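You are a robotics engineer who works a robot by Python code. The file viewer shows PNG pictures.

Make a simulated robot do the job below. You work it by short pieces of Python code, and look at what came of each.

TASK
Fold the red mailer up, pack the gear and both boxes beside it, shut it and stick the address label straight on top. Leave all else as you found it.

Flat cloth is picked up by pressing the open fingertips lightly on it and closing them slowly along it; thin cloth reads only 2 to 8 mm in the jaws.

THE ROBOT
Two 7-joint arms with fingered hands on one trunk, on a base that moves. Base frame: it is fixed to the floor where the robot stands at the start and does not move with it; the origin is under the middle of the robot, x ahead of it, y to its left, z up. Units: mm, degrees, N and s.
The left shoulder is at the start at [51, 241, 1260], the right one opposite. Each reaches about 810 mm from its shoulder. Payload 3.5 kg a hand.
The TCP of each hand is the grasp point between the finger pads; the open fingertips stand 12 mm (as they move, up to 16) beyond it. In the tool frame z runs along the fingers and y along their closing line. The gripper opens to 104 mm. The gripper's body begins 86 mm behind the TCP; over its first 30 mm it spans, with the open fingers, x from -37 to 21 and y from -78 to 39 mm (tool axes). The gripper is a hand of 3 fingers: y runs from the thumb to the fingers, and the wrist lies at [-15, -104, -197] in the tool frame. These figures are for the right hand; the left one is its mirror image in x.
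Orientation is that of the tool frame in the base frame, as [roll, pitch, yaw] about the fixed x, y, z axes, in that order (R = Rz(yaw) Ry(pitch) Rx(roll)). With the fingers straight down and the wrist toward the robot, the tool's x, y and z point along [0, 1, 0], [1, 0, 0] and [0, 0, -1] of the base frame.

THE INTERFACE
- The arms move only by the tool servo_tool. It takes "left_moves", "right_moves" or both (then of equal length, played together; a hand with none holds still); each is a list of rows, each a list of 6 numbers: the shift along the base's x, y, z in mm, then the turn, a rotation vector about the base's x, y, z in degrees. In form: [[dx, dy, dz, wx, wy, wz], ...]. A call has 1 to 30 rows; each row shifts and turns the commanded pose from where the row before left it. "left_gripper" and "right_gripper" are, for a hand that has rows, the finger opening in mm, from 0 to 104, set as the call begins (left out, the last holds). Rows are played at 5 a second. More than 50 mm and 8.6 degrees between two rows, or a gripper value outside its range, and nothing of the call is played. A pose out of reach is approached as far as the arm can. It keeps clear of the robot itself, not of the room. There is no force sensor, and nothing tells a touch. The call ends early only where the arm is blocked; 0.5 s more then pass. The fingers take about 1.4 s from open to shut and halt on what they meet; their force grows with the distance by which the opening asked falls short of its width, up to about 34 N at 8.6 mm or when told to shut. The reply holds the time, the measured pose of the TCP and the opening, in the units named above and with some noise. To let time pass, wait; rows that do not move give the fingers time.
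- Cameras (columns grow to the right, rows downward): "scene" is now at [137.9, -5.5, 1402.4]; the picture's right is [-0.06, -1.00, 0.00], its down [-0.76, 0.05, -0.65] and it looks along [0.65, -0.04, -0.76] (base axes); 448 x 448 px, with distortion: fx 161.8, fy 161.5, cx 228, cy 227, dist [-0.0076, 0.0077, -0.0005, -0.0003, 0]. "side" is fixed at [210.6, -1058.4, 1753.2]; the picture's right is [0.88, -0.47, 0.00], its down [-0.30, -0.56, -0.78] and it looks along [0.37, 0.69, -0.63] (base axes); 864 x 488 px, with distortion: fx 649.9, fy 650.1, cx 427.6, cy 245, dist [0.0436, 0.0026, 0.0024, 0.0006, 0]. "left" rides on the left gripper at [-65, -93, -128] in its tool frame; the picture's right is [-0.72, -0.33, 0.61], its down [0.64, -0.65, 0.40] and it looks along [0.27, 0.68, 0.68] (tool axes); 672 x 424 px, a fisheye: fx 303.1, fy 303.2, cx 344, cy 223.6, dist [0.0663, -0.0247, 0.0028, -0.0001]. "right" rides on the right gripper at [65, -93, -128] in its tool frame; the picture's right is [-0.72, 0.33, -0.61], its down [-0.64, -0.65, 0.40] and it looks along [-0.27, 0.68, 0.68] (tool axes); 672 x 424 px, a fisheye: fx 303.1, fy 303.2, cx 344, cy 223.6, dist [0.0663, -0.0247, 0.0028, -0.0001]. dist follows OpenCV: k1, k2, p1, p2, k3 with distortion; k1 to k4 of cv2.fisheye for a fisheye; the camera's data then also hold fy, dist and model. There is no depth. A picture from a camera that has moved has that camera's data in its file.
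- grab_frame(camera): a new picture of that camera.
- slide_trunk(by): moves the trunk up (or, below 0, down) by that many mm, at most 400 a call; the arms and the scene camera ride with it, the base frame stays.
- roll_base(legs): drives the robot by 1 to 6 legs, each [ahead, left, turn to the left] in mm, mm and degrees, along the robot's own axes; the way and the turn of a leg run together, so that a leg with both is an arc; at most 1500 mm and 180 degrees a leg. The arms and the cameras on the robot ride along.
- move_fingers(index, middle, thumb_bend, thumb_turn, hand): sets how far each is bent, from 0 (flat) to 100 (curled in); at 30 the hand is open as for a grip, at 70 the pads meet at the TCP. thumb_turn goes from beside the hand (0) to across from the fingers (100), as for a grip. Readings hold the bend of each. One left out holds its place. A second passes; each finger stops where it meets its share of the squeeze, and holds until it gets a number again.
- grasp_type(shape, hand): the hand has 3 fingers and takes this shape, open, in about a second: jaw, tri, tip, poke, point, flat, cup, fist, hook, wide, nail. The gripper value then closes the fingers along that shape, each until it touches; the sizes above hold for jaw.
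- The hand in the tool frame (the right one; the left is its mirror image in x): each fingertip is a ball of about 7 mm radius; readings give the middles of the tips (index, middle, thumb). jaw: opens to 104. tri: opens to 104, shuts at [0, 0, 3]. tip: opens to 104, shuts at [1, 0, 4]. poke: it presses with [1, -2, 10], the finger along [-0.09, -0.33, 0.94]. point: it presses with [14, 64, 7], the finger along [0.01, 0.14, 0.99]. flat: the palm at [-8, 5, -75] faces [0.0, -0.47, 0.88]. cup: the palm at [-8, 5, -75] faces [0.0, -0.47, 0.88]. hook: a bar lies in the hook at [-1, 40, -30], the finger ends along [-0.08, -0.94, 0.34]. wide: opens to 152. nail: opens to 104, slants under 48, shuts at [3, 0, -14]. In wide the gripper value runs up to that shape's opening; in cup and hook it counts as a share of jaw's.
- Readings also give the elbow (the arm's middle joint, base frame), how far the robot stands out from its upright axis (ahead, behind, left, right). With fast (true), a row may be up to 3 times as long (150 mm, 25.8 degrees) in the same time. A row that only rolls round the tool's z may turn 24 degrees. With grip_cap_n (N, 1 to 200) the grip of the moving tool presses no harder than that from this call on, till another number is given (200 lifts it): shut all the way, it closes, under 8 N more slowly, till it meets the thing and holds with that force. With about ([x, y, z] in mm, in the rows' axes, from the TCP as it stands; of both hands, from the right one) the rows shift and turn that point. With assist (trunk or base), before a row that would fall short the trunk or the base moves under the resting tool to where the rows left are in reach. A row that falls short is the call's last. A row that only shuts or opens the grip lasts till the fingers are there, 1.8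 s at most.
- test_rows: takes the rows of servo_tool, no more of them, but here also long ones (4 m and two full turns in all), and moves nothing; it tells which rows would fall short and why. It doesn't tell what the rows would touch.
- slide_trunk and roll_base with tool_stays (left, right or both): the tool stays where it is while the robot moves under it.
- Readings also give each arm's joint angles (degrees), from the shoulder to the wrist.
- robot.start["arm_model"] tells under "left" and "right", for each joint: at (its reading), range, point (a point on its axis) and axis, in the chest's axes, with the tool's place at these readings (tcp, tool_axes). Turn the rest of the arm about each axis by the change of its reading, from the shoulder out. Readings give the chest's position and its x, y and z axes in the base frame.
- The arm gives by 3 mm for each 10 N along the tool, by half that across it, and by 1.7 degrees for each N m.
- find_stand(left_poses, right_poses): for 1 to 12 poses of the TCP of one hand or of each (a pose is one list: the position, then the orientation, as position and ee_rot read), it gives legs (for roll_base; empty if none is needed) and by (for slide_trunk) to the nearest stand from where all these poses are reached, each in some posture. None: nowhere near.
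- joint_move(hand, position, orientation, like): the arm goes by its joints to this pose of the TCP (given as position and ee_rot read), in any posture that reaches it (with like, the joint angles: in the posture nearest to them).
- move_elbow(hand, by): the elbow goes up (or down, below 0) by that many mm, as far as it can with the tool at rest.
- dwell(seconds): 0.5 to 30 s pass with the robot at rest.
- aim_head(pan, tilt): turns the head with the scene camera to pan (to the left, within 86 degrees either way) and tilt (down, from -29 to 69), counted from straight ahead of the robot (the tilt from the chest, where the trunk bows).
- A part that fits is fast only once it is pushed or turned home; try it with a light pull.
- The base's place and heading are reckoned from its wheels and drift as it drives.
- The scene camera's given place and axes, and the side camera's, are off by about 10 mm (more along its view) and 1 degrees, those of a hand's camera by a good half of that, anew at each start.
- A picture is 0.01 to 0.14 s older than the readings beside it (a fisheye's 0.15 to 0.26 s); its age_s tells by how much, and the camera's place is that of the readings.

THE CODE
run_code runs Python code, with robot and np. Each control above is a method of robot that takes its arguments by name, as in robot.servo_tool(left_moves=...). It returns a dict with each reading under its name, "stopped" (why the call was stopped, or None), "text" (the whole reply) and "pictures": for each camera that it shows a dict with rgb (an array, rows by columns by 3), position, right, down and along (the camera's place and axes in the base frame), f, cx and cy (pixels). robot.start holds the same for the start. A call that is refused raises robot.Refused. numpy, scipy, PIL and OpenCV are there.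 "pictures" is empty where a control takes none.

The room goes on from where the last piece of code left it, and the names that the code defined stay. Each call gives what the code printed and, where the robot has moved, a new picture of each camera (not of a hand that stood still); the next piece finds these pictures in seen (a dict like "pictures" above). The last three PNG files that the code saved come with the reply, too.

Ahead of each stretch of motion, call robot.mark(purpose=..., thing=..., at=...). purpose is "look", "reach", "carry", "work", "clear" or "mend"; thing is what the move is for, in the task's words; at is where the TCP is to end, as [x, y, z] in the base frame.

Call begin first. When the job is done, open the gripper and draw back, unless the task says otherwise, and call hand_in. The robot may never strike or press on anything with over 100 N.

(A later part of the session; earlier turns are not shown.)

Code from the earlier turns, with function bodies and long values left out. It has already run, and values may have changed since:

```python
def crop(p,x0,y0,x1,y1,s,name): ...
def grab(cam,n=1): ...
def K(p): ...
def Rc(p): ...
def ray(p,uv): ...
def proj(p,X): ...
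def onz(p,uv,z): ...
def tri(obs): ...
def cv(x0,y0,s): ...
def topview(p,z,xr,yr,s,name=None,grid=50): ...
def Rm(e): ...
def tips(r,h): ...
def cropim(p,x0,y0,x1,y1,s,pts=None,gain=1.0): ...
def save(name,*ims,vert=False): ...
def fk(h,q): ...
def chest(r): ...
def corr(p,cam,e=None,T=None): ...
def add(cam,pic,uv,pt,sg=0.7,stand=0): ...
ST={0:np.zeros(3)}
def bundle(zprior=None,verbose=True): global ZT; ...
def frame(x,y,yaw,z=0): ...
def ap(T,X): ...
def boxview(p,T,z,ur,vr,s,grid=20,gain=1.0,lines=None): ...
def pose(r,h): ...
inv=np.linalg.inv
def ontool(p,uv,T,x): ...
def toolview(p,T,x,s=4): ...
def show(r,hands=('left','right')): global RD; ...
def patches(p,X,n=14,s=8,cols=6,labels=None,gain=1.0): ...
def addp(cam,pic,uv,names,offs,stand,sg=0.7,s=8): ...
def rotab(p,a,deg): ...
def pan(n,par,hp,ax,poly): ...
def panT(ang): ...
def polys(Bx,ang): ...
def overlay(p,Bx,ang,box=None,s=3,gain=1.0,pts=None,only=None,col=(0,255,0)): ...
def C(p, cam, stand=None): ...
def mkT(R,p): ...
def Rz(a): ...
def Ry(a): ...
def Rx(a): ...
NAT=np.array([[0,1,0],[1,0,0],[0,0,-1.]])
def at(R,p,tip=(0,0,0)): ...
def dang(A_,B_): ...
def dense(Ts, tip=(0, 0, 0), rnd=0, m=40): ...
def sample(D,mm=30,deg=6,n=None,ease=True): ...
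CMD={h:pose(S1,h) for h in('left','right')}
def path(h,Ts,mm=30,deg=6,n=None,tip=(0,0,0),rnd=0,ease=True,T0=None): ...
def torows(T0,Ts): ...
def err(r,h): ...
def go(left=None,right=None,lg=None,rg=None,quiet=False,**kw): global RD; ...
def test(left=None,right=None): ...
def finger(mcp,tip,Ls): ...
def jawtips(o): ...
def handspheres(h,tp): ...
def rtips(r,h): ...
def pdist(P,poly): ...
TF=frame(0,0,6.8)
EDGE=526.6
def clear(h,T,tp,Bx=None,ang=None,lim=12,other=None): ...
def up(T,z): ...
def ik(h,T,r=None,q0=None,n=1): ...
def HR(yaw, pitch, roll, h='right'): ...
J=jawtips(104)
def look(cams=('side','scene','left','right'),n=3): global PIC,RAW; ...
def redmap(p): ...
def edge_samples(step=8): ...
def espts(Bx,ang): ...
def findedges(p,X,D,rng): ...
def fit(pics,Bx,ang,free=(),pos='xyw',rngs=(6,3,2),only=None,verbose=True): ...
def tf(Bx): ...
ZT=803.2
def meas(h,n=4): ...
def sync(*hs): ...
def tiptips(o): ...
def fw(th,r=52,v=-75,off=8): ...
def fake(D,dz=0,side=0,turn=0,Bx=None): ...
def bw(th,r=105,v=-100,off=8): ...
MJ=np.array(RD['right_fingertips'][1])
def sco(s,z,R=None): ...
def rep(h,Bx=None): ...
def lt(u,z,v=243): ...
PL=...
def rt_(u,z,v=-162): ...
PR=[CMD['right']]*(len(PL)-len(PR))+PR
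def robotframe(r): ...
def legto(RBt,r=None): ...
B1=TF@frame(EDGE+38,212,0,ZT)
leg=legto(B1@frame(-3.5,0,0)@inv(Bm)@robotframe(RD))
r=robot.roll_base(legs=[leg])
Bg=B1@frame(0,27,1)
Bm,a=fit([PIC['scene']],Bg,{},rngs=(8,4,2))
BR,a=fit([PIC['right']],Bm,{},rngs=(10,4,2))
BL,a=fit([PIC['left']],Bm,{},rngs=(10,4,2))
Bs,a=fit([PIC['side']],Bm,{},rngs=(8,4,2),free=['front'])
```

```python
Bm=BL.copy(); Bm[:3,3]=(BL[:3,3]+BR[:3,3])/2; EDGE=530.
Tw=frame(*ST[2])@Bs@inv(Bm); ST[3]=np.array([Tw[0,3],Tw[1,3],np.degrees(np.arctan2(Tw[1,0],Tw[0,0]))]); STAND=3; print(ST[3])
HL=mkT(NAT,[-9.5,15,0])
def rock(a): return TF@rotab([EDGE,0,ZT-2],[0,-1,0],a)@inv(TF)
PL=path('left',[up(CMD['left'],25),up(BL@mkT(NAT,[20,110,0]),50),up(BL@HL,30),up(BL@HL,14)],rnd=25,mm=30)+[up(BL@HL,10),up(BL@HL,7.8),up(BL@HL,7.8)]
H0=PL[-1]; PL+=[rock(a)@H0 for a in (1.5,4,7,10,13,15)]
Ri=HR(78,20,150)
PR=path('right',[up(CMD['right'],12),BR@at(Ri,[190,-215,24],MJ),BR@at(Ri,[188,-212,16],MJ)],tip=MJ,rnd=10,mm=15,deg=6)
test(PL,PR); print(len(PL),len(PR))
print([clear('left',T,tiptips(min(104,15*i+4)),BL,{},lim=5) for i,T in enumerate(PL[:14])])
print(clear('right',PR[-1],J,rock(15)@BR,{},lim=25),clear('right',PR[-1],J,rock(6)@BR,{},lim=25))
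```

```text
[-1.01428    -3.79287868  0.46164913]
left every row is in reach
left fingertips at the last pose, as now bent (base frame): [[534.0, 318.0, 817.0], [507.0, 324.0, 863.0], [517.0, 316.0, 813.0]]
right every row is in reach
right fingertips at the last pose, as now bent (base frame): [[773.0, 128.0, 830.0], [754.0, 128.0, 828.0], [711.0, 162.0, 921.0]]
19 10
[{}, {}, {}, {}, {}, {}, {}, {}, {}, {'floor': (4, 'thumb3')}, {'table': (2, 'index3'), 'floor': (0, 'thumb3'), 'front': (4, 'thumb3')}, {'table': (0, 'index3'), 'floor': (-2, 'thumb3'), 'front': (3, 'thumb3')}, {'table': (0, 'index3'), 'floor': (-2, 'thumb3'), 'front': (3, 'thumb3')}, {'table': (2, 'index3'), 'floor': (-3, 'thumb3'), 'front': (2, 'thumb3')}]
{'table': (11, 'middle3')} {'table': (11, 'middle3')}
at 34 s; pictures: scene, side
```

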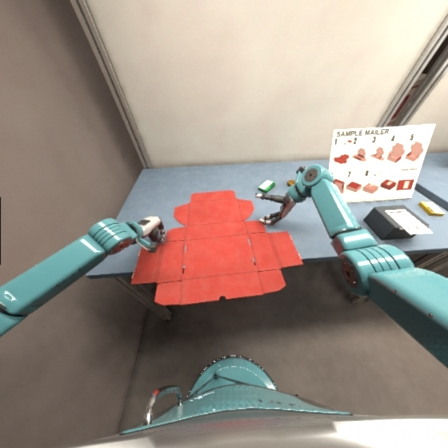

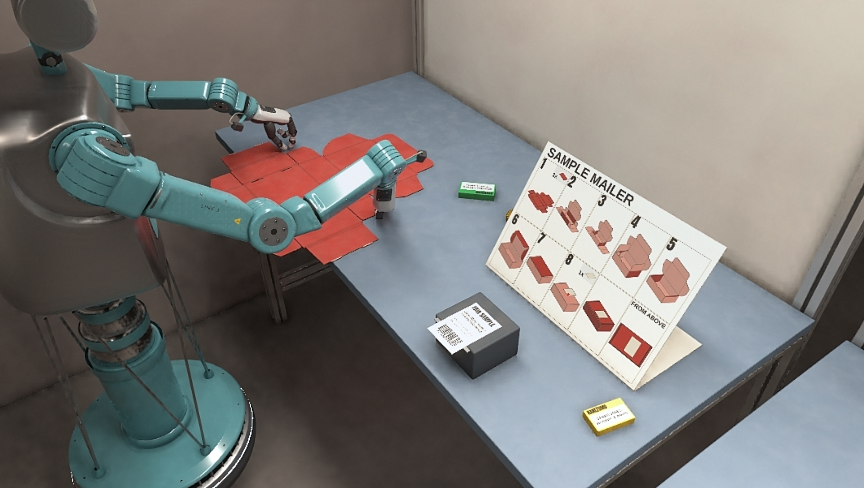

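```python
def sh(T,Bx,d): T=T.copy(); T[:3,3]+=Bx[:3,:3]@np.array(d,float); return T
PL=[sh(CMD['left'],BL,[8,2,16])]; PL+=path('left',[up(BL@mkT(NAT,[20,110,0]),50),up(BL@HL,30),up(BL@HL,14)],rnd=25,mm=30,T0=PL[0])+[up(BL@HL,10),up(BL@HL,7.8),up(BL@HL,7.8)]
H0=PL[-1]; PL+=[rock(a)@H0 for a in (1.5,4,7,10,13,15)]
robot.mark(purpose='work',thing='red mailer',at=[float(x) for x in PL[-1][:3,3].round()])
r=go(left=PL,right=PR,lg=104,rg=104); rep('left',rock(15)@BL); rep('right')
look(); save('a.png',overlay(PIC['side'],rock(15)@Bm,{},s=4)); save('b.png',overlay(PIC['right'],rock(15)@BR,{},s=2.5))
```

```text
t 39.4 stopped None base [48.6, 226.6, 5.5] chest [108.1, 235.5, 1172.7]
  left [522.8, 317.3, 819.7] [165.6, 0.6, 98.5] open 90.2 tip bend [31.0, 93.0, 36.0, 98.0] q [41.6, 18.6, -68.0, 114.3, -11.4, -92.2, 71.2] elb [265.0, 565.6, 926.2]
  right [740.5, 141.2, 873.5] [-112.9, -28.1, 8.1] open 102.0 jaw bend [30.0, 30.0, 30.0, 97.0] q [56.0, 15.1, -15.7, 57.6, 52.5, -74.7, 83.3] elb [390.8, -49.1, 987.4]
  err left [-1.7 -0.9  0.7] [-0.2  0.6 -0.2]
  err right [ 1.3 -1.6 -1.1] [-0.1 -0.1 -0.2]
  left tips tool [[1.0, 58.2, 1.9], [9.4, -4.7, -47.4], [0.6, -58.1, 1.4]] box [[47.1, 15.2, 6.5], [-15.3, 23.9, 56.4], [-69.2, 15.1, 8.2]]
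  right tips tool [[5.8, 58.9, 3.0], [-10.9, 58.7, 4.8], [0.4, -60.6, 2.4]] box [[203.8, -215.4, 24.1], [189.3, -213.4, 15.8], [147.9, -168.4, 118.9]]
at 48 s; pictures: scene, right, left, side, a.png, b.png
```

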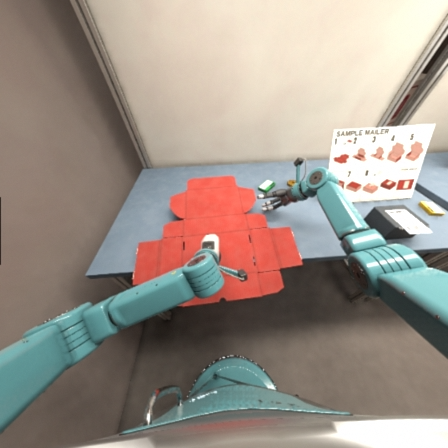

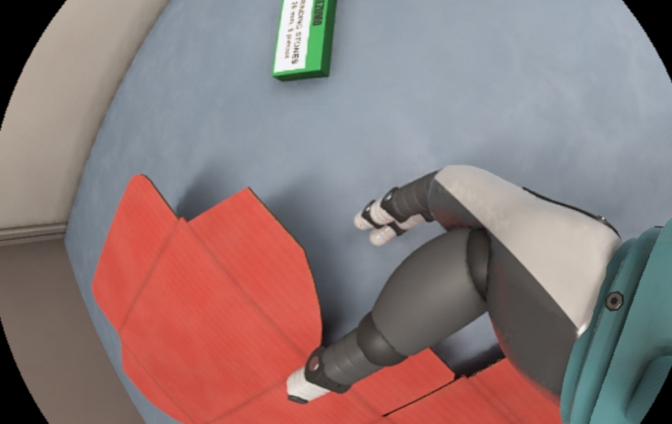

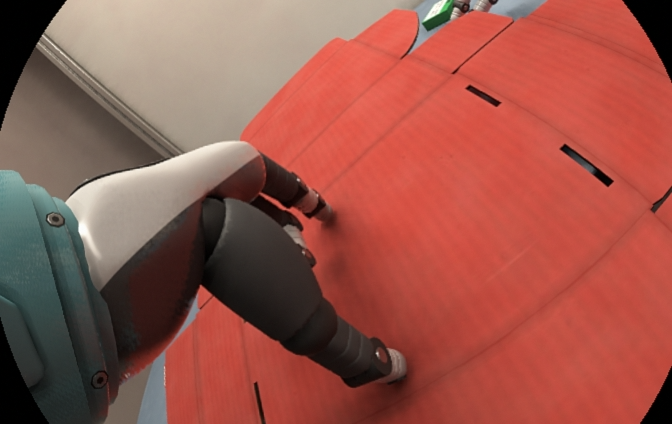

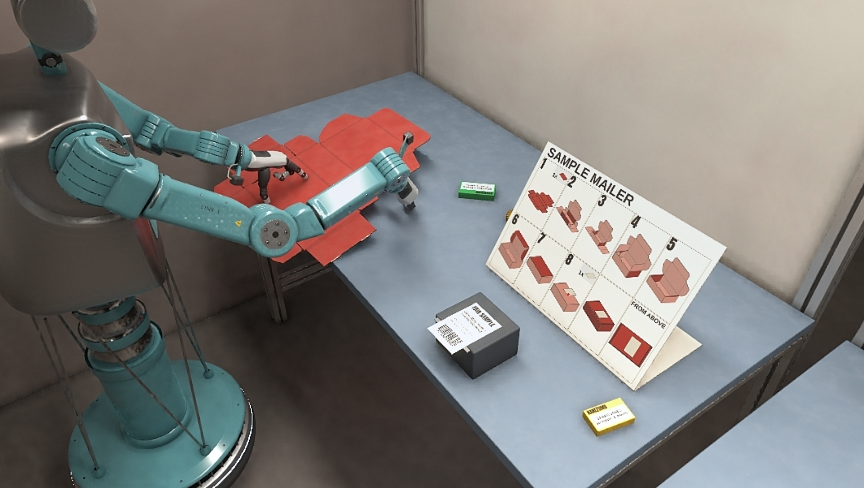

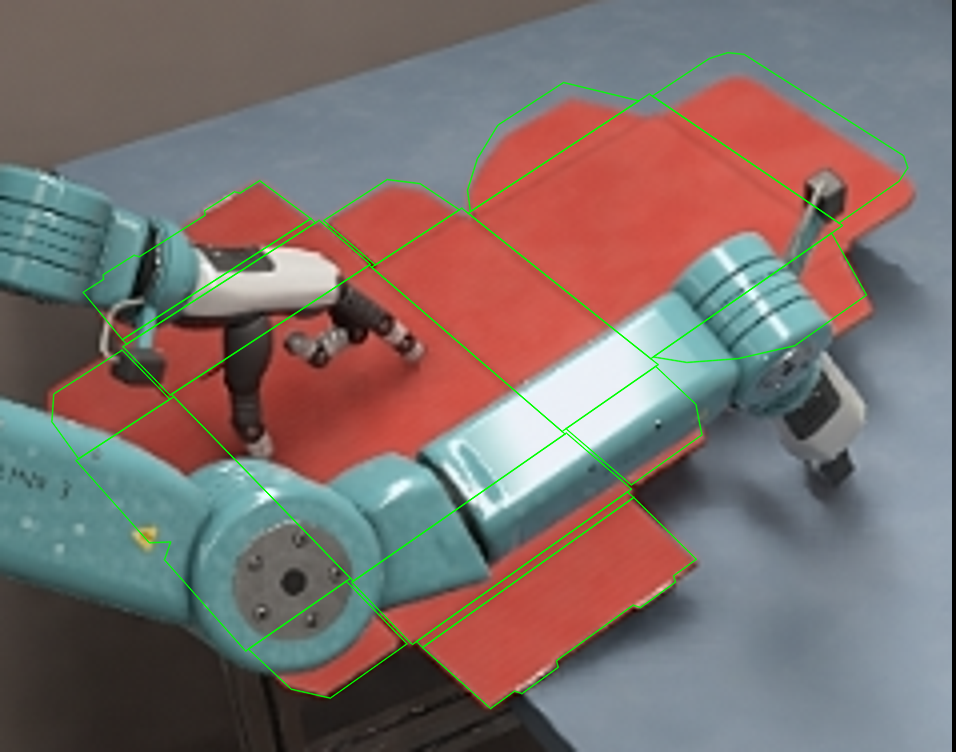

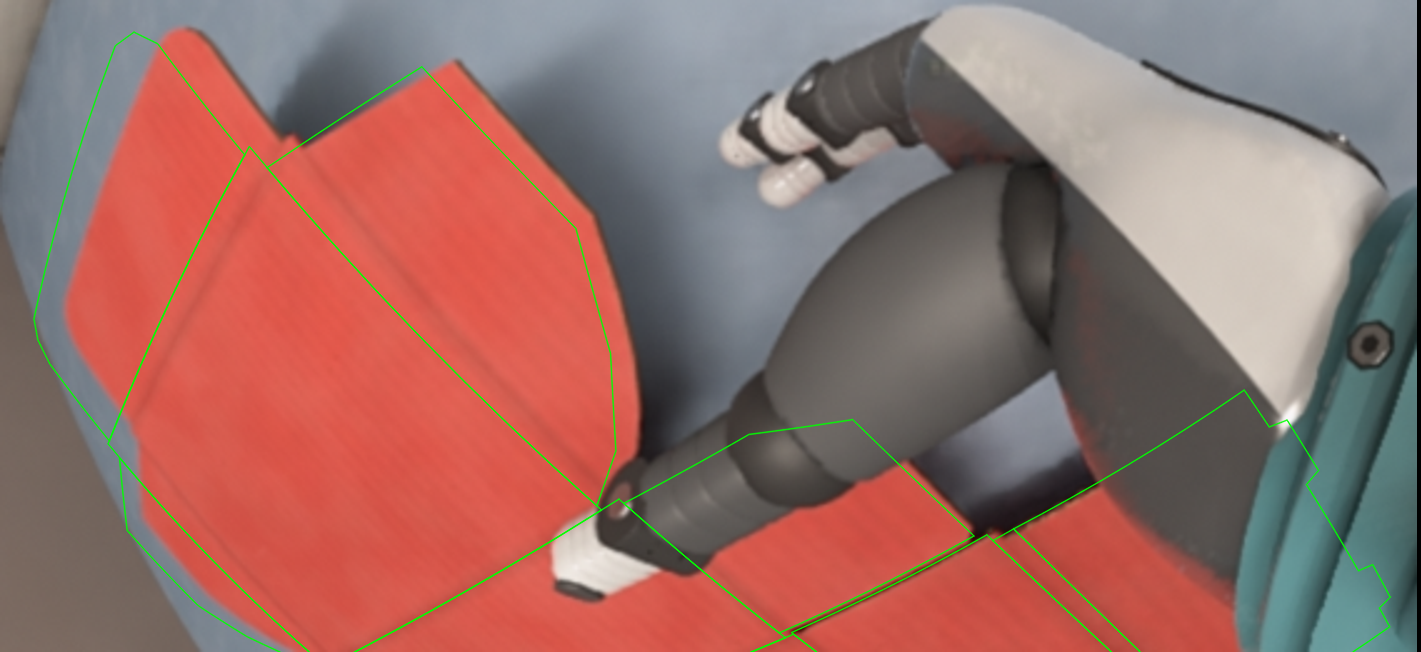

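```python
Bt,a=fit([PIC[c] for c in ('right','side','left')],rock(15)@Bm,{'back':-2.5,'lid':-1},pos='xyzpw',free=['back','lid'],rngs=(8,4,2)); print(tf(Bt))
a0=a
def bwR(th,roll,yaw=78,pitch=14,r=118,v=-92,off=8.5):
    return BR@at(HR(yaw,pitch,roll),bw(th,r,v,off),J[0])
for th,roll,yaw,pitch in ((18,160,80,14),(30,155,82,12),(50,145,86,10),(70,135,90,8),(90,125,90,8),(110,115,95,8),(125,110,100,8)):
    T=bwR(th,roll,yaw,pitch); q,e,pts=ik('right',T)
    print(th,q.round(),round(e),clear('right',T,J,BR,{'back':th},lim=10,other=(H0,tiptips(104))))
for t in (60,80,90,100): print(t,clear('left',H0,tiptips(104),BL,{'back':t},lim=15))
```

```text
fit {'x': np.float64(-0.9), 'y': np.float64(-0.8), 'z': np.float64(3.6), 'p': np.float64(2.3), 'w': np.float64(0.1), 'back': np.float64(1.5), 'lid': np.float64(0.1)} sd [0.4 0.5 0.8 0.7 0.1 1.3 1.1] n [94, 226, 88] med 0.59 {'back': np.float64(-1.0), 'lid': np.float64(-0.9)}
(array([568. , 238.8, 817.2]), array([ -0.54, -12.66,   2.11]))
18 [ 59.   4. -18.  53.  50. -75.  96.] 0 {'lid': (-9, 'index2'), 'dustR': (-10, 'middle2')}
30 [ 55.   6. -18.  63.  53. -77.  94.] 0 {'lid': (-8, 'index2'), 'dustR': (-9, 'middle2')}
50 [ 48.  10. -16.  78.  57. -77.  89.] 0 {'lid': (-9, 'index2'), 'dustR': (-9, 'middle2')}
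70 [ 40.  14. -14.  90.  62. -75.  81.] 0 {'lid': (-6, 'index2'), 'dustR': (-10, 'middle1')}
90 [ 30.  17. -12. 104.  63. -70.  76.] 0 {'lid': (-8, 'middle3'), 'dustR': (-10, 'index1')}
110 [ 21.  18.  -9. 109.  71. -67.  59.] 0 {'lid': (-8, 'middle3'), 'dustR': (-12, 'palm')}
125 [ 16.  17.  -5. 108.  77. -69.  45.] 0 {'lid': (-8, 'middle2'), 'dustR': (-10, 'middle1')}
60 {'table': (0, 'index3'), 'floor': (-2, 'thumb3'), 'front': (3, 'thumb3')}
80 {'table': (0, 'index3'), 'floor': (-2, 'thumb3'), 'front': (3, 'thumb3')}
90 {'table': (0, 'index3'), 'floor': (-2, 'thumb3'), 'front': (3, 'thumb3')}
100 {'table': (0, 'index3'), 'floor': (-2, 'thumb3'), 'front': (3, 'thumb3')}
at 48 s; pictures: none, as the robot has not moved
```

```python
def lidpose(th,r=112,v=-95):
    k=[12,30,50,70,90,110,130]
    return bwR(th,np.interp(th,k,[155,150,140,130,120,110,100]),np.interp(th,k,[84,88,94,100,105,108,110]),np.interp(th,k,[9,5,3,3,3,3,3]),r,v,off=12)
Tin0=BR@at(HR(82,12,155),[193,-195,26],J[0]); Tin=BR@at(HR(84,9,155),[192,-95,26],J[0])
PR=path('right',[Tin0,Tin],tip=J[0],mm=25,rnd=15); n1=len(PR)
PR+=[lidpose(t) for t in (19,21,23,25,27,29,33,38,44,50,55)]
H1=rock(-1.2)@H0
PL=[CMD['left']]*n1+[rock(a)@H0 for a in (13,10,7,4,1.5,0)]+[H1]
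test(PL,PR)
for T in PR[n1-3:n1+2]: print(clear('right',T,J,Bt,a0,lim=10))
for t in (30,55,90): print(clear('right',lidpose(t),J,BR,{'back':t},lim=10))
```

```text
left every row is in reach
left fingertips at the last pose, as now bent (base frame): [[586.0, 327.0, 807.0], [524.0, 327.0, 857.0], [472.0, 309.0, 810.0]]
right every row is in reach
right fingertips at the last pose, as now bent (base frame): [[705.0, 235.0, 886.0], [693.0, 232.0, 875.0], [622.0, 217.0, 970.0]]
{'dustR': (-3, 'index1')}
{'ebR': (7, 'palm'), 'dustR': (-10, 'index1')}
{'lid': (7, 'index2'), 'ebR': (5, 'palm'), 'dustR': (-10, 'index1')}
{'table': (8, 'middle2'), 'lid': (9, 'index2'), 'ebR': (-1, 'palm'), 'dustR': (-10, 'index1')}
{'lid': (6, 'index2'), 'ebR': (1, 'palm'), 'dustR': (-9, 'index1')}
{'lid': (-5, 'index2'), 'dustR': (-9, 'index2')}
{'lid': (-1, 'index2'), 'dustR': (-10, 'index1')}
{'lid': (-3, 'middle3'), 'dustR': (-9, 'palm')}
at 50 s; pictures: scene, side
```

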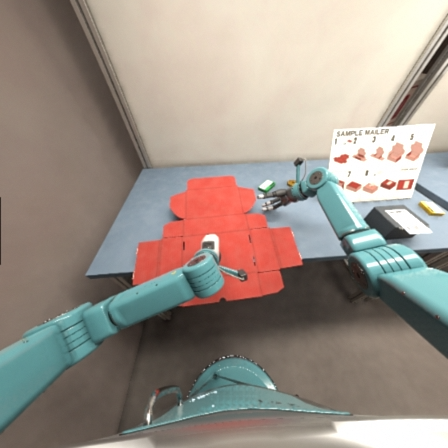

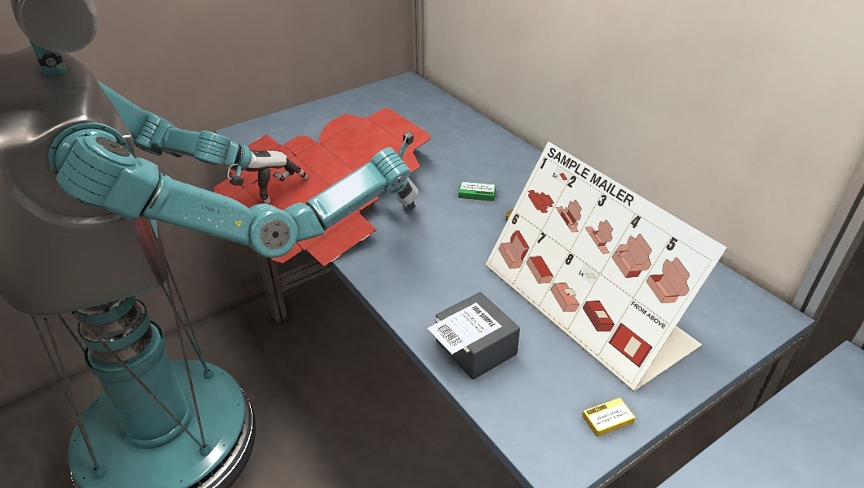

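```python
J7=jawtips(68)
def lidpose(th,r=112,v=-103,off=10):
    k=[12,30,50,70,90,110,130]
    return BR@at(HR(np.interp(th,k,[86,88,92,96,100,104,106]),np.interp(th,k,[9,3,0,0,0,0,0]),np.interp(th,k,[160,155,145,132,120,108,98])),bw(th,r,v,off),J7[0])
Tin0=BR@at(HR(84,12,158),[194,-195,30],J7[0]); Tin=BR@at(HR(86,10,160),[192,-103,31],J7[0])
PR=path('right',[Tin0,Tin],tip=J7[0],mm=22,rnd=15); n1=len(PR)
PR+=[lidpose(t) for t in (22,23.5,25,26.5,28,30,34,39,45,51,55)]
PL=[CMD['left']]*n1+[rock(a)@H0 for a in (13,10,7,4,1.5,0)]+[H1]
cl=[clear('right',T,J7,Bt,a0,lim=6) for T in PR[:n1]]; print(cl)
for t in (22,30,55,90): print(clear('right',lidpose(t),J7,BR,{'back':t},lim=10))
t_=robot.test_rows(right_moves=torows(CMD['right'],PR))['text']; print(t_)
if 'every row' in t_ and all(v[0]>-3 for c_ in cl for v in c_.values()):
    robot.mark(purpose='work',thing="red mailer's back wall",at=[float(x) for x in PR[-1][:3,3].round()])
    r=go(left=PL,right=PR,rg=68); rep('left'); rep('right')
    look(n=2); save('a.png',overlay(PIC['side'],Bm,{'back':55},s=4)); save('b.png',overlay(PIC['scene'],Bm,{'back':55},s=5))
```

```text
[{}, {}, {}, {}, {}, {'dustR': (-2, 'index1')}, {'dustR': (-7, 'index1')}]
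{'table': (8, 'middle1'), 'lid': (2, 'index3'), 'dustR': (-11, 'index1')}
{'lid': (1, 'middle3'), 'dustR': (-8, 'index1')}
{'lid': (-2, 'middle3'), 'dustR': (-2, 'index1')}
{'lid': (-6, 'middle3'), 'dustR': (0, 'middle3')}
every row is in reach
right fingertips at the last pose, as now bent (base frame): [[716.0, 228.0, 873.0], [702.0, 226.0, 863.0], [639.0, 211.0, 963.0]]
at 53 s; pictures: scene, side
```

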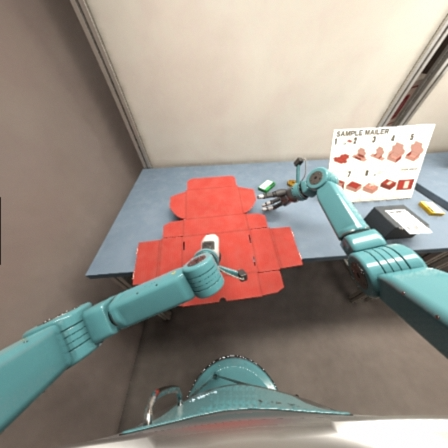

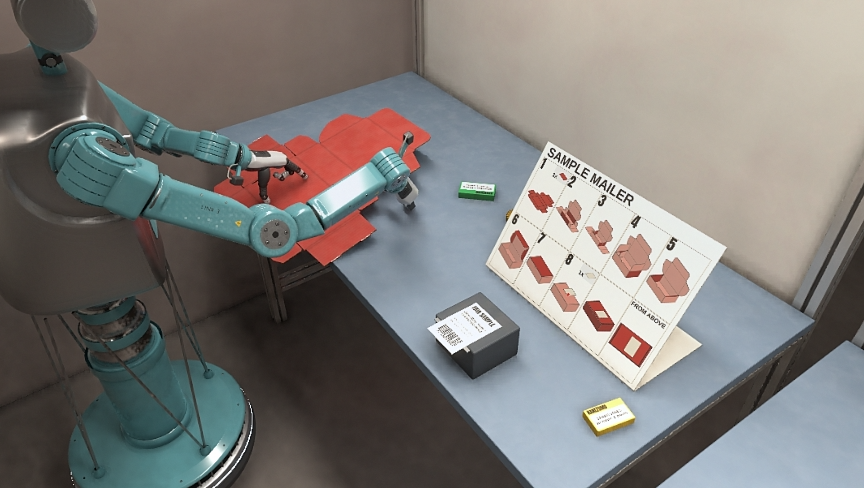

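```python
best=None
for p_ in (4,6,8,10,12):
  for z in range(20,34,2):
    for ro in (160,170,176):
        c_=clear('right',BR@at(HR(86,p_,ro),[190,-108,z],J7[0]),J7,Bt,a0,lim=30); m=min(c_['table'][0]-2,c_['dustR'][0],c_.get('ebR',(30,))[0])
        if best is None or m>best[0]: best=(m,p_,z,ro,c_)
print(best); m,p_,z,ro,_=best
def lidpose(th,r=112,v=-105,off=10):
    k=[12,30,50,70,90,110,130]
    return BR@at(HR(np.interp(th,k,[86,88,92,96,100,104,106]),np.interp(th,k,[p_,0,-3,-2,0,0,0]),np.interp(th,k,[ro,160,148,134,120,108,98])),bw(th,r,v,off),J7[0])
Tin0=BR@at(HR(84,p_+2,ro-5),[193,-195,z+1],J7[0]); Tin=BR@at(HR(86,p_,ro),[190,-108,z],J7[0])
PR=path('right',[Tin0,Tin],tip=J7[0],mm=22,rnd=15); n1=len(PR)
PR+=[lidpose(t) for t in (19,21,23,25,27,29,33,38,44,50,55)]
PL=[CMD['left']]*n1+[rock(a)@H0 for a in (13,10,7,4,1.5,0)]+[H1]
cl=[clear('right',T,J7,Bt,a0,lim=6) for T in PR[:n1]]; print(cl,[clear('right',T,J7,lim=8) for T in PR[n1:]])
t_=robot.test_rows(right_moves=torows(CMD['right'],PR))['text']; print(t_)
if 'every row' in t_ and all(v[0]>-3 for c_ in cl for v in c_.values()):
    robot.mark(purpose='work',thing="red mailer's back wall",at=[float(x) for x in PR[-1][:3,3].round()])
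    r=go(left=PL,right=PR,rg=68); rep('left'); rep('right')
    look(n=2); save('a.png',overlay(PIC['side'],Bm,{'back':55},s=4)); save('b.png',overlay(PIC['scene'],Bm,{'back':55},s=5))
```

```text
(5, 4, 28, 176, {'table': (8, 'middle1'), 'back': (27, 'middle3'), 'lid': (17, 'middle3'), 'ebR': (13, 'palm'), 'dustR': (5, 'palm')})
[{}, {}, {}, {}, {}, {}, {}, {}, {'dustR': (5, 'palm')}] [{'table': (3, 'middle1')}, {'table': (6, 'middle1')}, {}, {}, {}, {}, {}, {}, {}, {}, {}]
right hand would fall short: row 4, 5, 8 (row 4: the arm is stretched; short by 3.0 mm and 3.0 degrees; another posture of the arm reaches the last pose; with assist the robot looks for a place from which the rows are in reach)
right fingertips at the last pose, as now bent (base frame): [[715.0, 227.0, 873.0], [701.0, 226.0, 863.0], [644.0, 206.0, 966.0]]
at 55 s; pictures: scene, side
```

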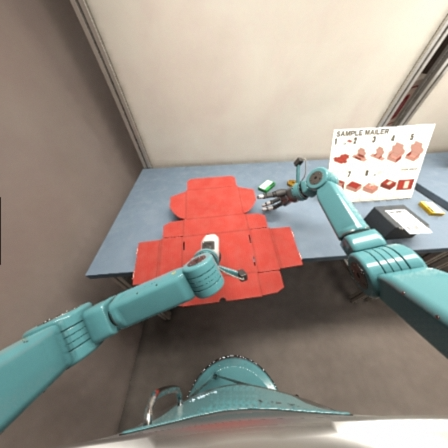

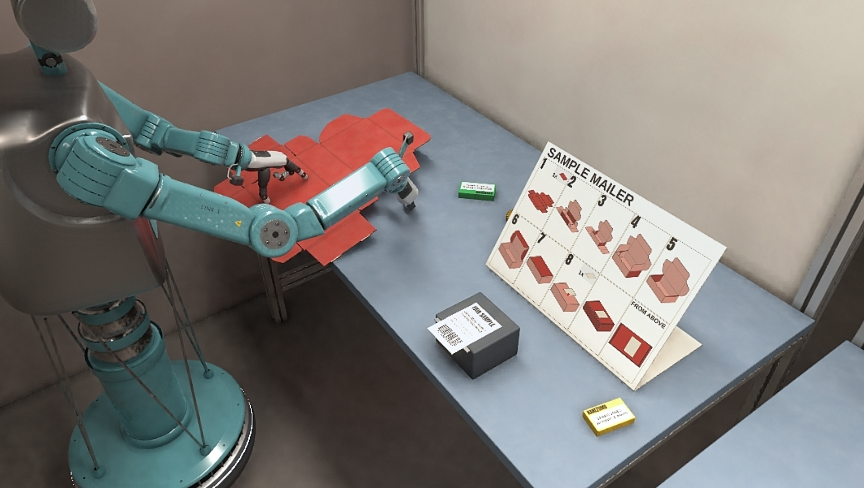

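```python
p_,z,ro=5,29,160
def lidpose(th,r=112,v=-105,off=10):
    k=[12,30,50,70,90,110,130]
    return BR@at(HR(np.interp(th,k,[85,88,92,96,100,104,106]),np.interp(th,k,[p_+1,1,-3,-2,0,0,0]),np.interp(th,k,[ro,156,147,134,120,108,98])),bw(th,r,v,off),J7[0])
Tin0=BR@at(HR(83,p_+2,ro-3),[193,-195,z+1],J7[0]); Tin=BR@at(HR(85,p_,ro),[190,-108,z],J7[0])
PR=path('right',[Tin0,Tin],tip=J7[0],mm=22,deg=5,rnd=15); n1=len(PR)
PR+=[lidpose(t) for t in (20,22,23.5,25,27,29,33,38,44,50,55)]
PL=[CMD['left']]*n1+[rock(a)@H0 for a in (13,10,7,4,1.5,0)]+[H1]
cl=[clear('right',T,J7,Bt,a0,lim=6) for T in PR[:n1]]; print(cl,[clear('right',T,J7,lim=8) for T in PR[n1:]])
t_=robot.test_rows(right_moves=torows(CMD['right'],PR))['text']; print(t_)
if 'every row' in t_ and all(v[0]>-3 for c_ in cl for v in c_.values()):
    robot.mark(purpose='work',thing="red mailer's back wall",at=[float(x) for x in PR[-1][:3,3].round()])
    r=go(left=PL,right=PR,rg=68); rep('left'); rep('right')
    look(n=2); save('a.png',overlay(PIC['side'],Bm,{'back':55},s=4)); save('b.png',overlay(PIC['scene'],Bm,{'back':55},s=5))
```

```text
[{}, {}, {}, {}, {}, {'table': (6, 'middle1')}, {'table': (6, 'middle1')}, {'table': (5, 'middle1'), 'dustR': (3, 'index1')}] [{'table': (3, 'middle1')}, {'table': (6, 'middle1')}, {}, {}, {}, {}, {}, {}, {}, {}, {}]
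every row is in reach
right fingertips at the last pose, as now bent (base frame): [[715.0, 227.0, 873.0], [702.0, 226.0, 863.0], [643.0, 206.0, 965.0]]
t 62.0 stopped None base [48.6, 226.5, 5.5] chest [108.5, 235.3, 1173.1]
  left [530.1, 317.3, 813.8] [179.8, 0.1, 98.7] open 92.6 tip bend [37.0, 93.0, 33.0, 97.0] q [45.5, 15.6, -60.8, 107.7, 6.1, -95.5, 64.9] elb [287.3, 554.2, 936.9]
  right [677.6, 213.5, 917.0] [-86.8, -36.1, 10.0] open 68.9 jaw bend [45.0, 43.0, 43.0, 99.0] q [49.3, 8.4, -5.6, 60.7, 70.1, -79.4, 66.5] elb [370.4, -21.3, 961.9]
  err left [ 1.8 -1.4  3.5] [ 0.1 -1.4 -0.1]
  err right [ 0.7 -1.8 -0.3] [-0.2  0.1 -0.2]
  left tips tool [[-0.3, 49.5, 5.0], [9.4, -4.7, -47.4], [0.4, -59.7, 2.2]] box [[41.8, 13.0, 5.8], [-12.6, 22.9, 58.0], [-67.4, 13.9, 8.2]]
  right tips tool [[5.4, 39.5, 4.4], [-11.5, 42.1, 3.8], [0.5, -42.0, 3.4]] box [[149.6, -106.3, 85.3], [137.5, -106.9, 73.2], [97.8, -112.6, 148.1]]
at 68 s; pictures: scene, right, left, side, a.png, b.png
```

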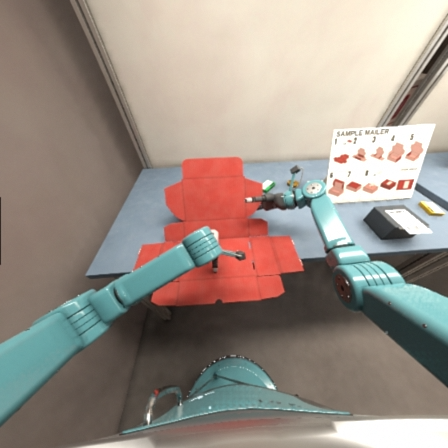

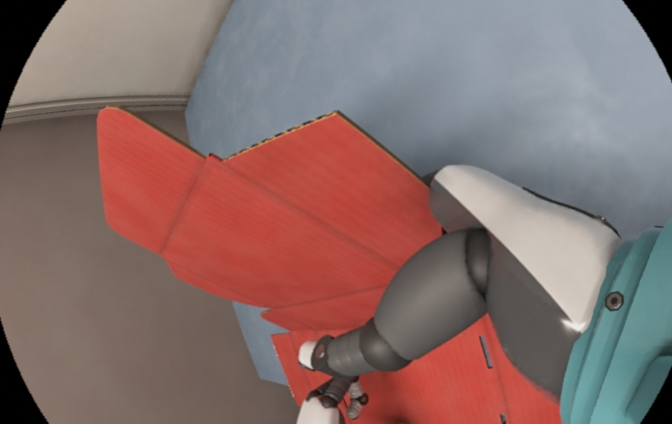

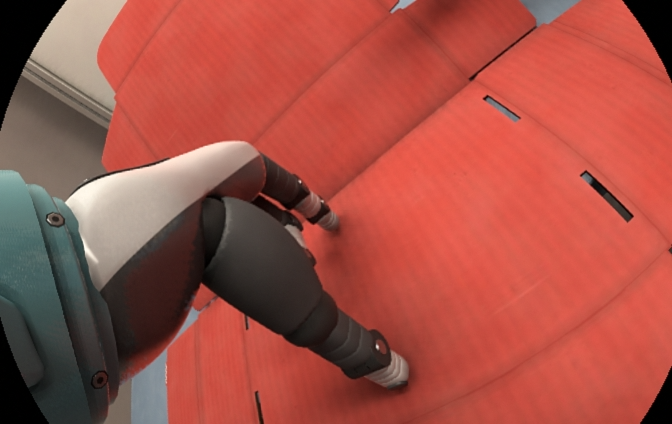

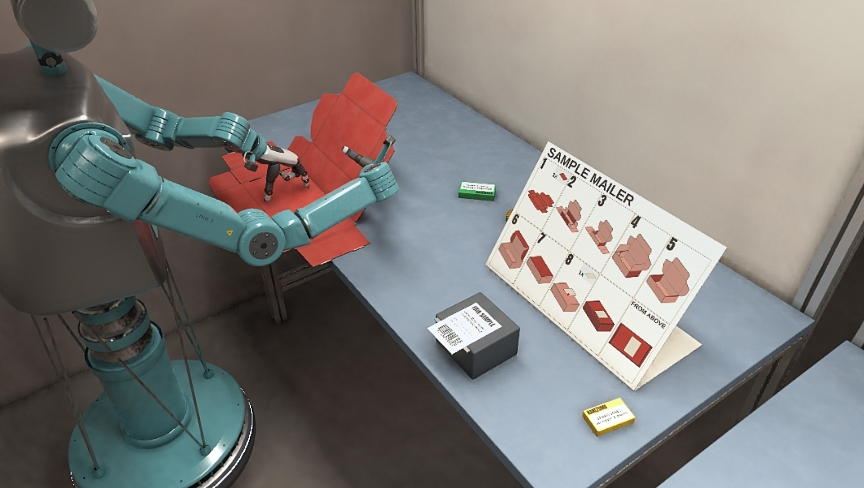

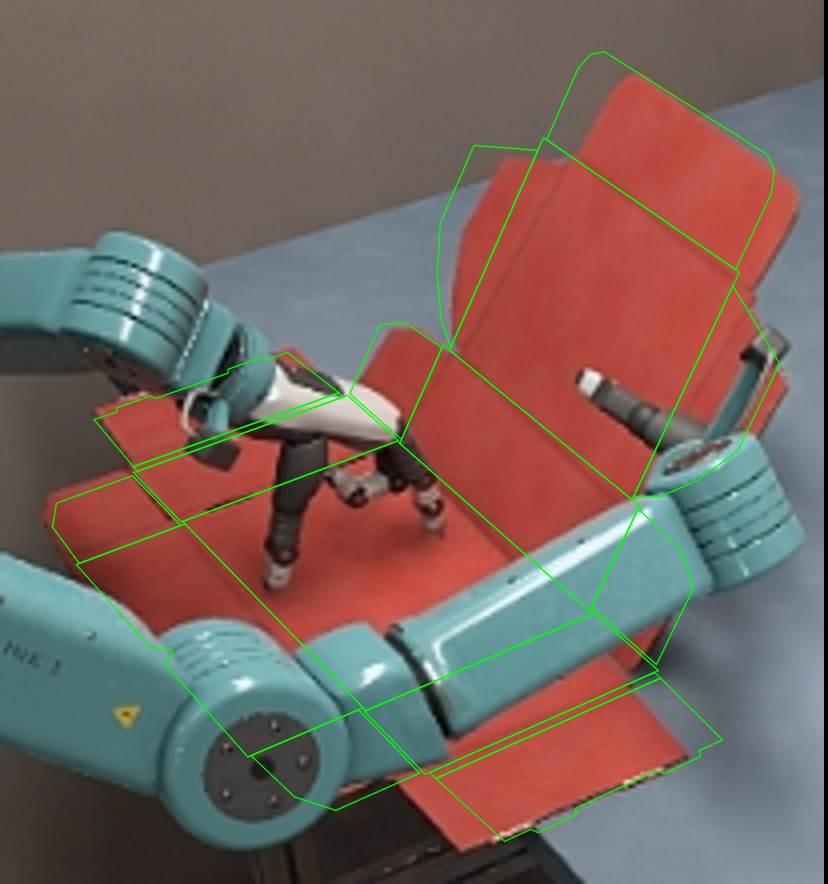

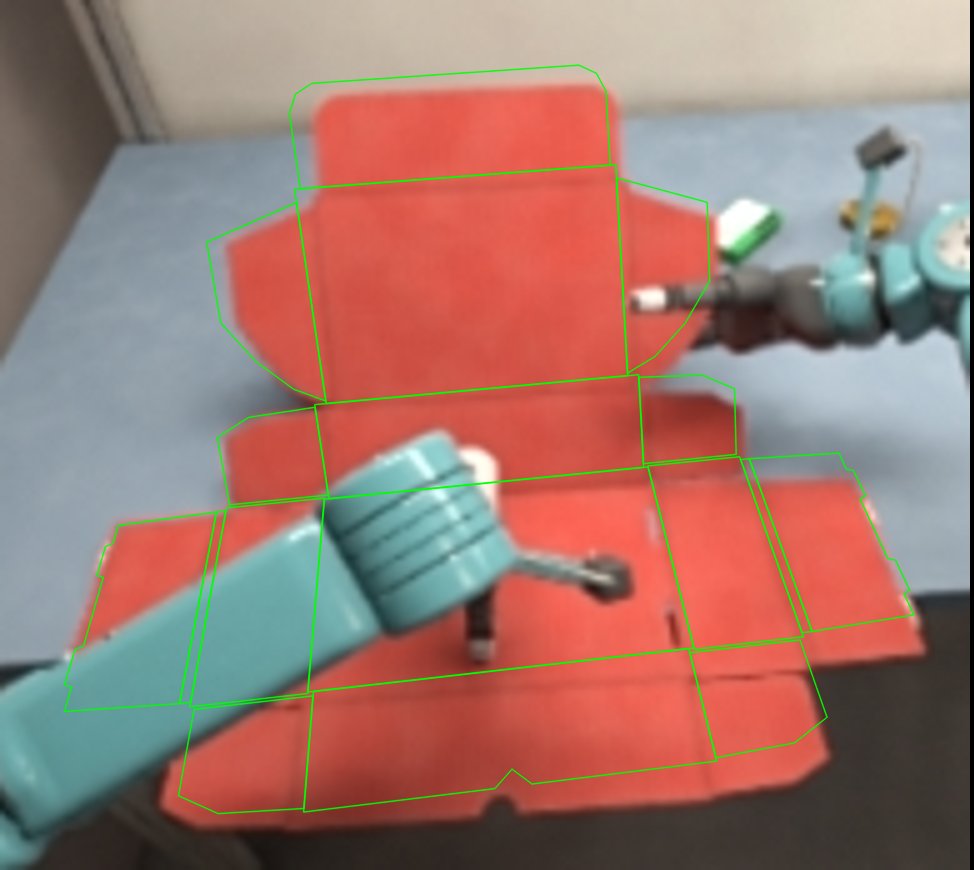

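```python
look(n=2)
Bg=Bm@frame(-13,0,-2.5)
Bt,a=fit([PIC[c] for c in ('right','side','left','scene')],Bg,{'back':48},pos='xyzrpw',free=['back','lid','dustR'],rngs=(10,6,3,2)); print(tf(Bt))
save('a.png',overlay(PIC['right'],Bt,a,s=2.5)); save('b.png',overlay(PIC['left'],Bt,a,s=2)); save('c.png',overlay(PIC['side'],Bt,a,s=4))
print(ap(inv(Bt),tips(RD,'left')).round(1),ap(inv(Bt),tips(RD,'right')).round(1))
```

```text
fit {'x': np.float64(-2.4), 'y': np.float64(1.0), 'z': np.float64(5.3), 'r': np.float64(-0.4), 'p': np.float64(0.2), 'w': np.float64(-0.9), 'back': np.float64(-1.6), 'lid': np.float64(3.1), 'dustR': np.float64(2.5)} sd [0.4 0.4 0.3 0.1 0.3 0.1 0.8 0.7 0.6] n [119, 248, 47, 233] med 0.66 {'back': np.float64(46.4), 'lid': np.float64(3.1), 'dustR': np.float64(2.5)}
(array([556.4, 240.1, 808.5]), array([-0.43,  0.24, -1.39]))
[[ 56.7  14.9   0.8]
 [  1.7  21.1  52.8]
 [-52.4   9.3   2.8]] [[ 170.8  -96.7   80. ]
 [ 158.9  -98.1   67.9]
 [ 119.3 -106.9  142.5]]
at 74 s; pictures: a.png, b.png, c.png
```

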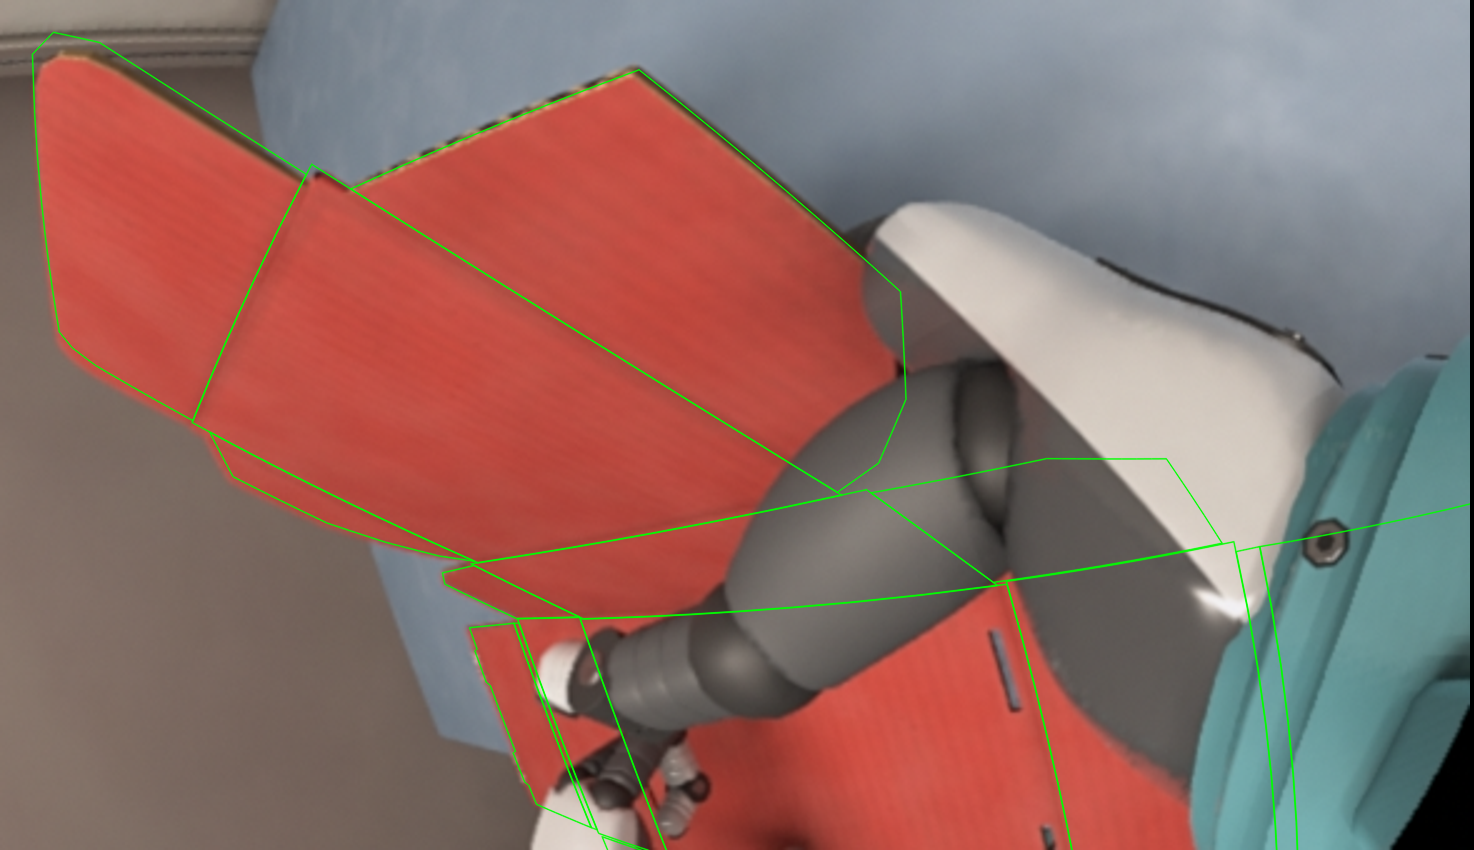

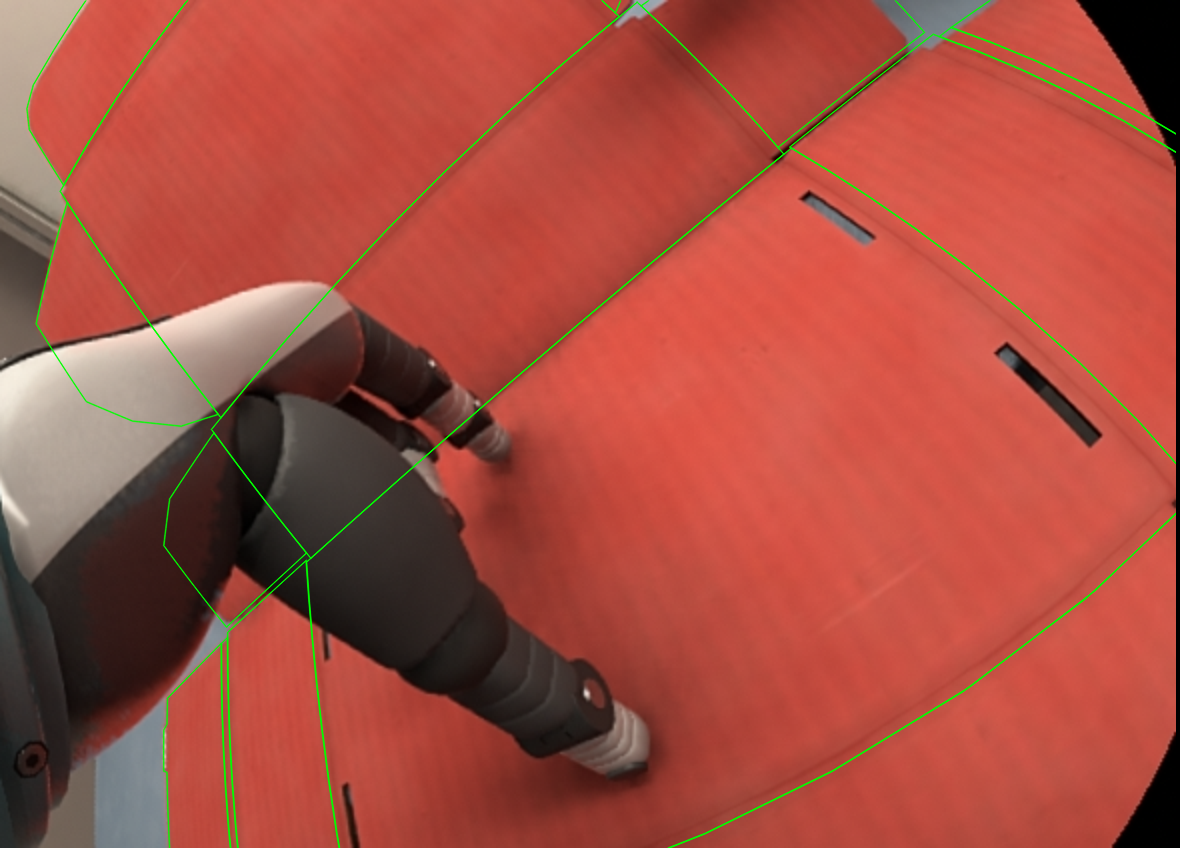

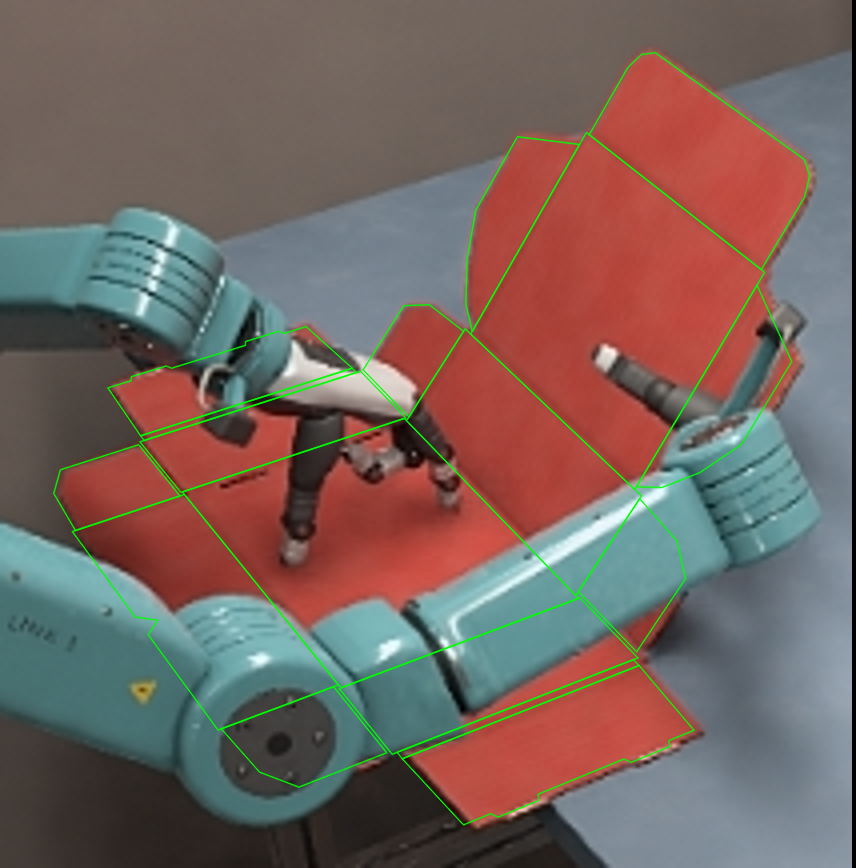

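```python
Bg=Bt.copy(); Bg=frame(Bt[0,3],Bt[1,3],np.degrees(np.arctan2(Bt[1,0],Bt[0,0])),ZT)
Bm,a=fit([PIC[c] for c in ('right','side','left','scene')],Bg,a,pos='xyw',free=['back','lid','dustR'],rngs=(8,4,2)); print(tf(Bm))
Tn=CMD['right']
def about(Bx,p,ax,deg): return Bx@rotab(p,ax,deg)@inv(Bx)
def lower(d): 
    T=about(Bm,[78,0,-1],[0,-1,0],-d)@Tn; return at(Tn[:3,:3]@np.eye(3) if d==0 else about(Bm,[0,0,0],[0,-1,0],-d*.5)[:3,:3]@Tn[:3,:3],ap(T,J7[0]),J7[0])
PR=[lower(d) for d in (4,10,16,20)]
print([clear('right',T,J7,lim=20) for T in PR])
r=go(right=PR); rep('right',Bm); rep('left',Bm)
look(n=2); Bq,a=fit([PIC[c] for c in ('right','side','scene')],Bm,{'back':38},pos='xyw',free=['back','lid','dustR'],rngs=(14,8,4,2)); print(tf(Bq))
save('c.png',overlay(PIC['side'],Bq,a,s=4)); save('a.png',overlay(PIC['right'],Bq,a,s=2.5,pts=tips(r,'right')))
```

```text
fit {'x': np.float64(3.3), 'y': np.float64(2.4), 'w': np.float64(0.4), 'back': np.float64(2.9), 'lid': np.float64(-2.1), 'dustR': np.float64(-1.6)} sd [0.4 0.5 0.1 0.6 0.8 0.6] n [122, 236, 46, 210] med 0.74 {'back': np.float64(49.3), 'lid': np.float64(1.0), 'dustR': np.float64(0.9)}
(array([559.7, 242.4, 803.2]), array([ 0.  ,  0.  , -1.02]))
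[{}, {}, {}, {'table': (18, 'middle1')}]
t 77.4 stopped None base [48.6, 226.6, 5.5] chest [108.1, 235.4, 1173.1]
  right [705.0, 215.1, 886.8] [-85.7, -26.4, 9.7] open 68.1 jaw bend [44.0, 45.0, 43.0, 99.0] q [63.9, 5.9, -6.3, 28.4, 70.5, -78.5, 57.9] elb [414.4, -6.0, 1019.1]
  err left [ 1.6 -1.   3.6] [ 0.1 -1.3  0.1]
  err right [-1.2 -3.2  1. ] [ 0.1 -0.2  0.1]
  right tips tool [[6.2, 41.0, 4.8], [-10.7, 38.6, 4.1], [0.5, -42.0, 3.4]] box [[190.7, -99.9, 50.1], [174.7, -101.9, 44.6], [149.5, -110.4, 121.6]]
  left tips tool [[-1.3, 48.1, 3.8], [9.4, -4.7, -47.4], [-0.8, -58.5, 2.5]] box [[52.0, 11.7, 7.0], [-1.4, 19.6, 58.1], [-54.5, 6.4, 8.1]]
fit {'x': np.float64(-0.5), 'y': np.float64(-0.9), 'w': np.float64(-0.3), 'back': np.float64(-8.9), 'lid': np.float64(-0.1), 'dustR': np.float64(28.1)} sd [0.4 0.6 0.1 0.5 0.7 2. ] n [112, 259, 215] med 0.62 {'back': np.float64(29.1), 'lid': np.float64(-0.1), 'dustR': np.float64(28.1)}
(array([559.2, 241.6, 803.2]), array([ 0.  ,  0.  , -1.27]))
at 83 s; pictures: scene, right, side, c.png, a.png
```

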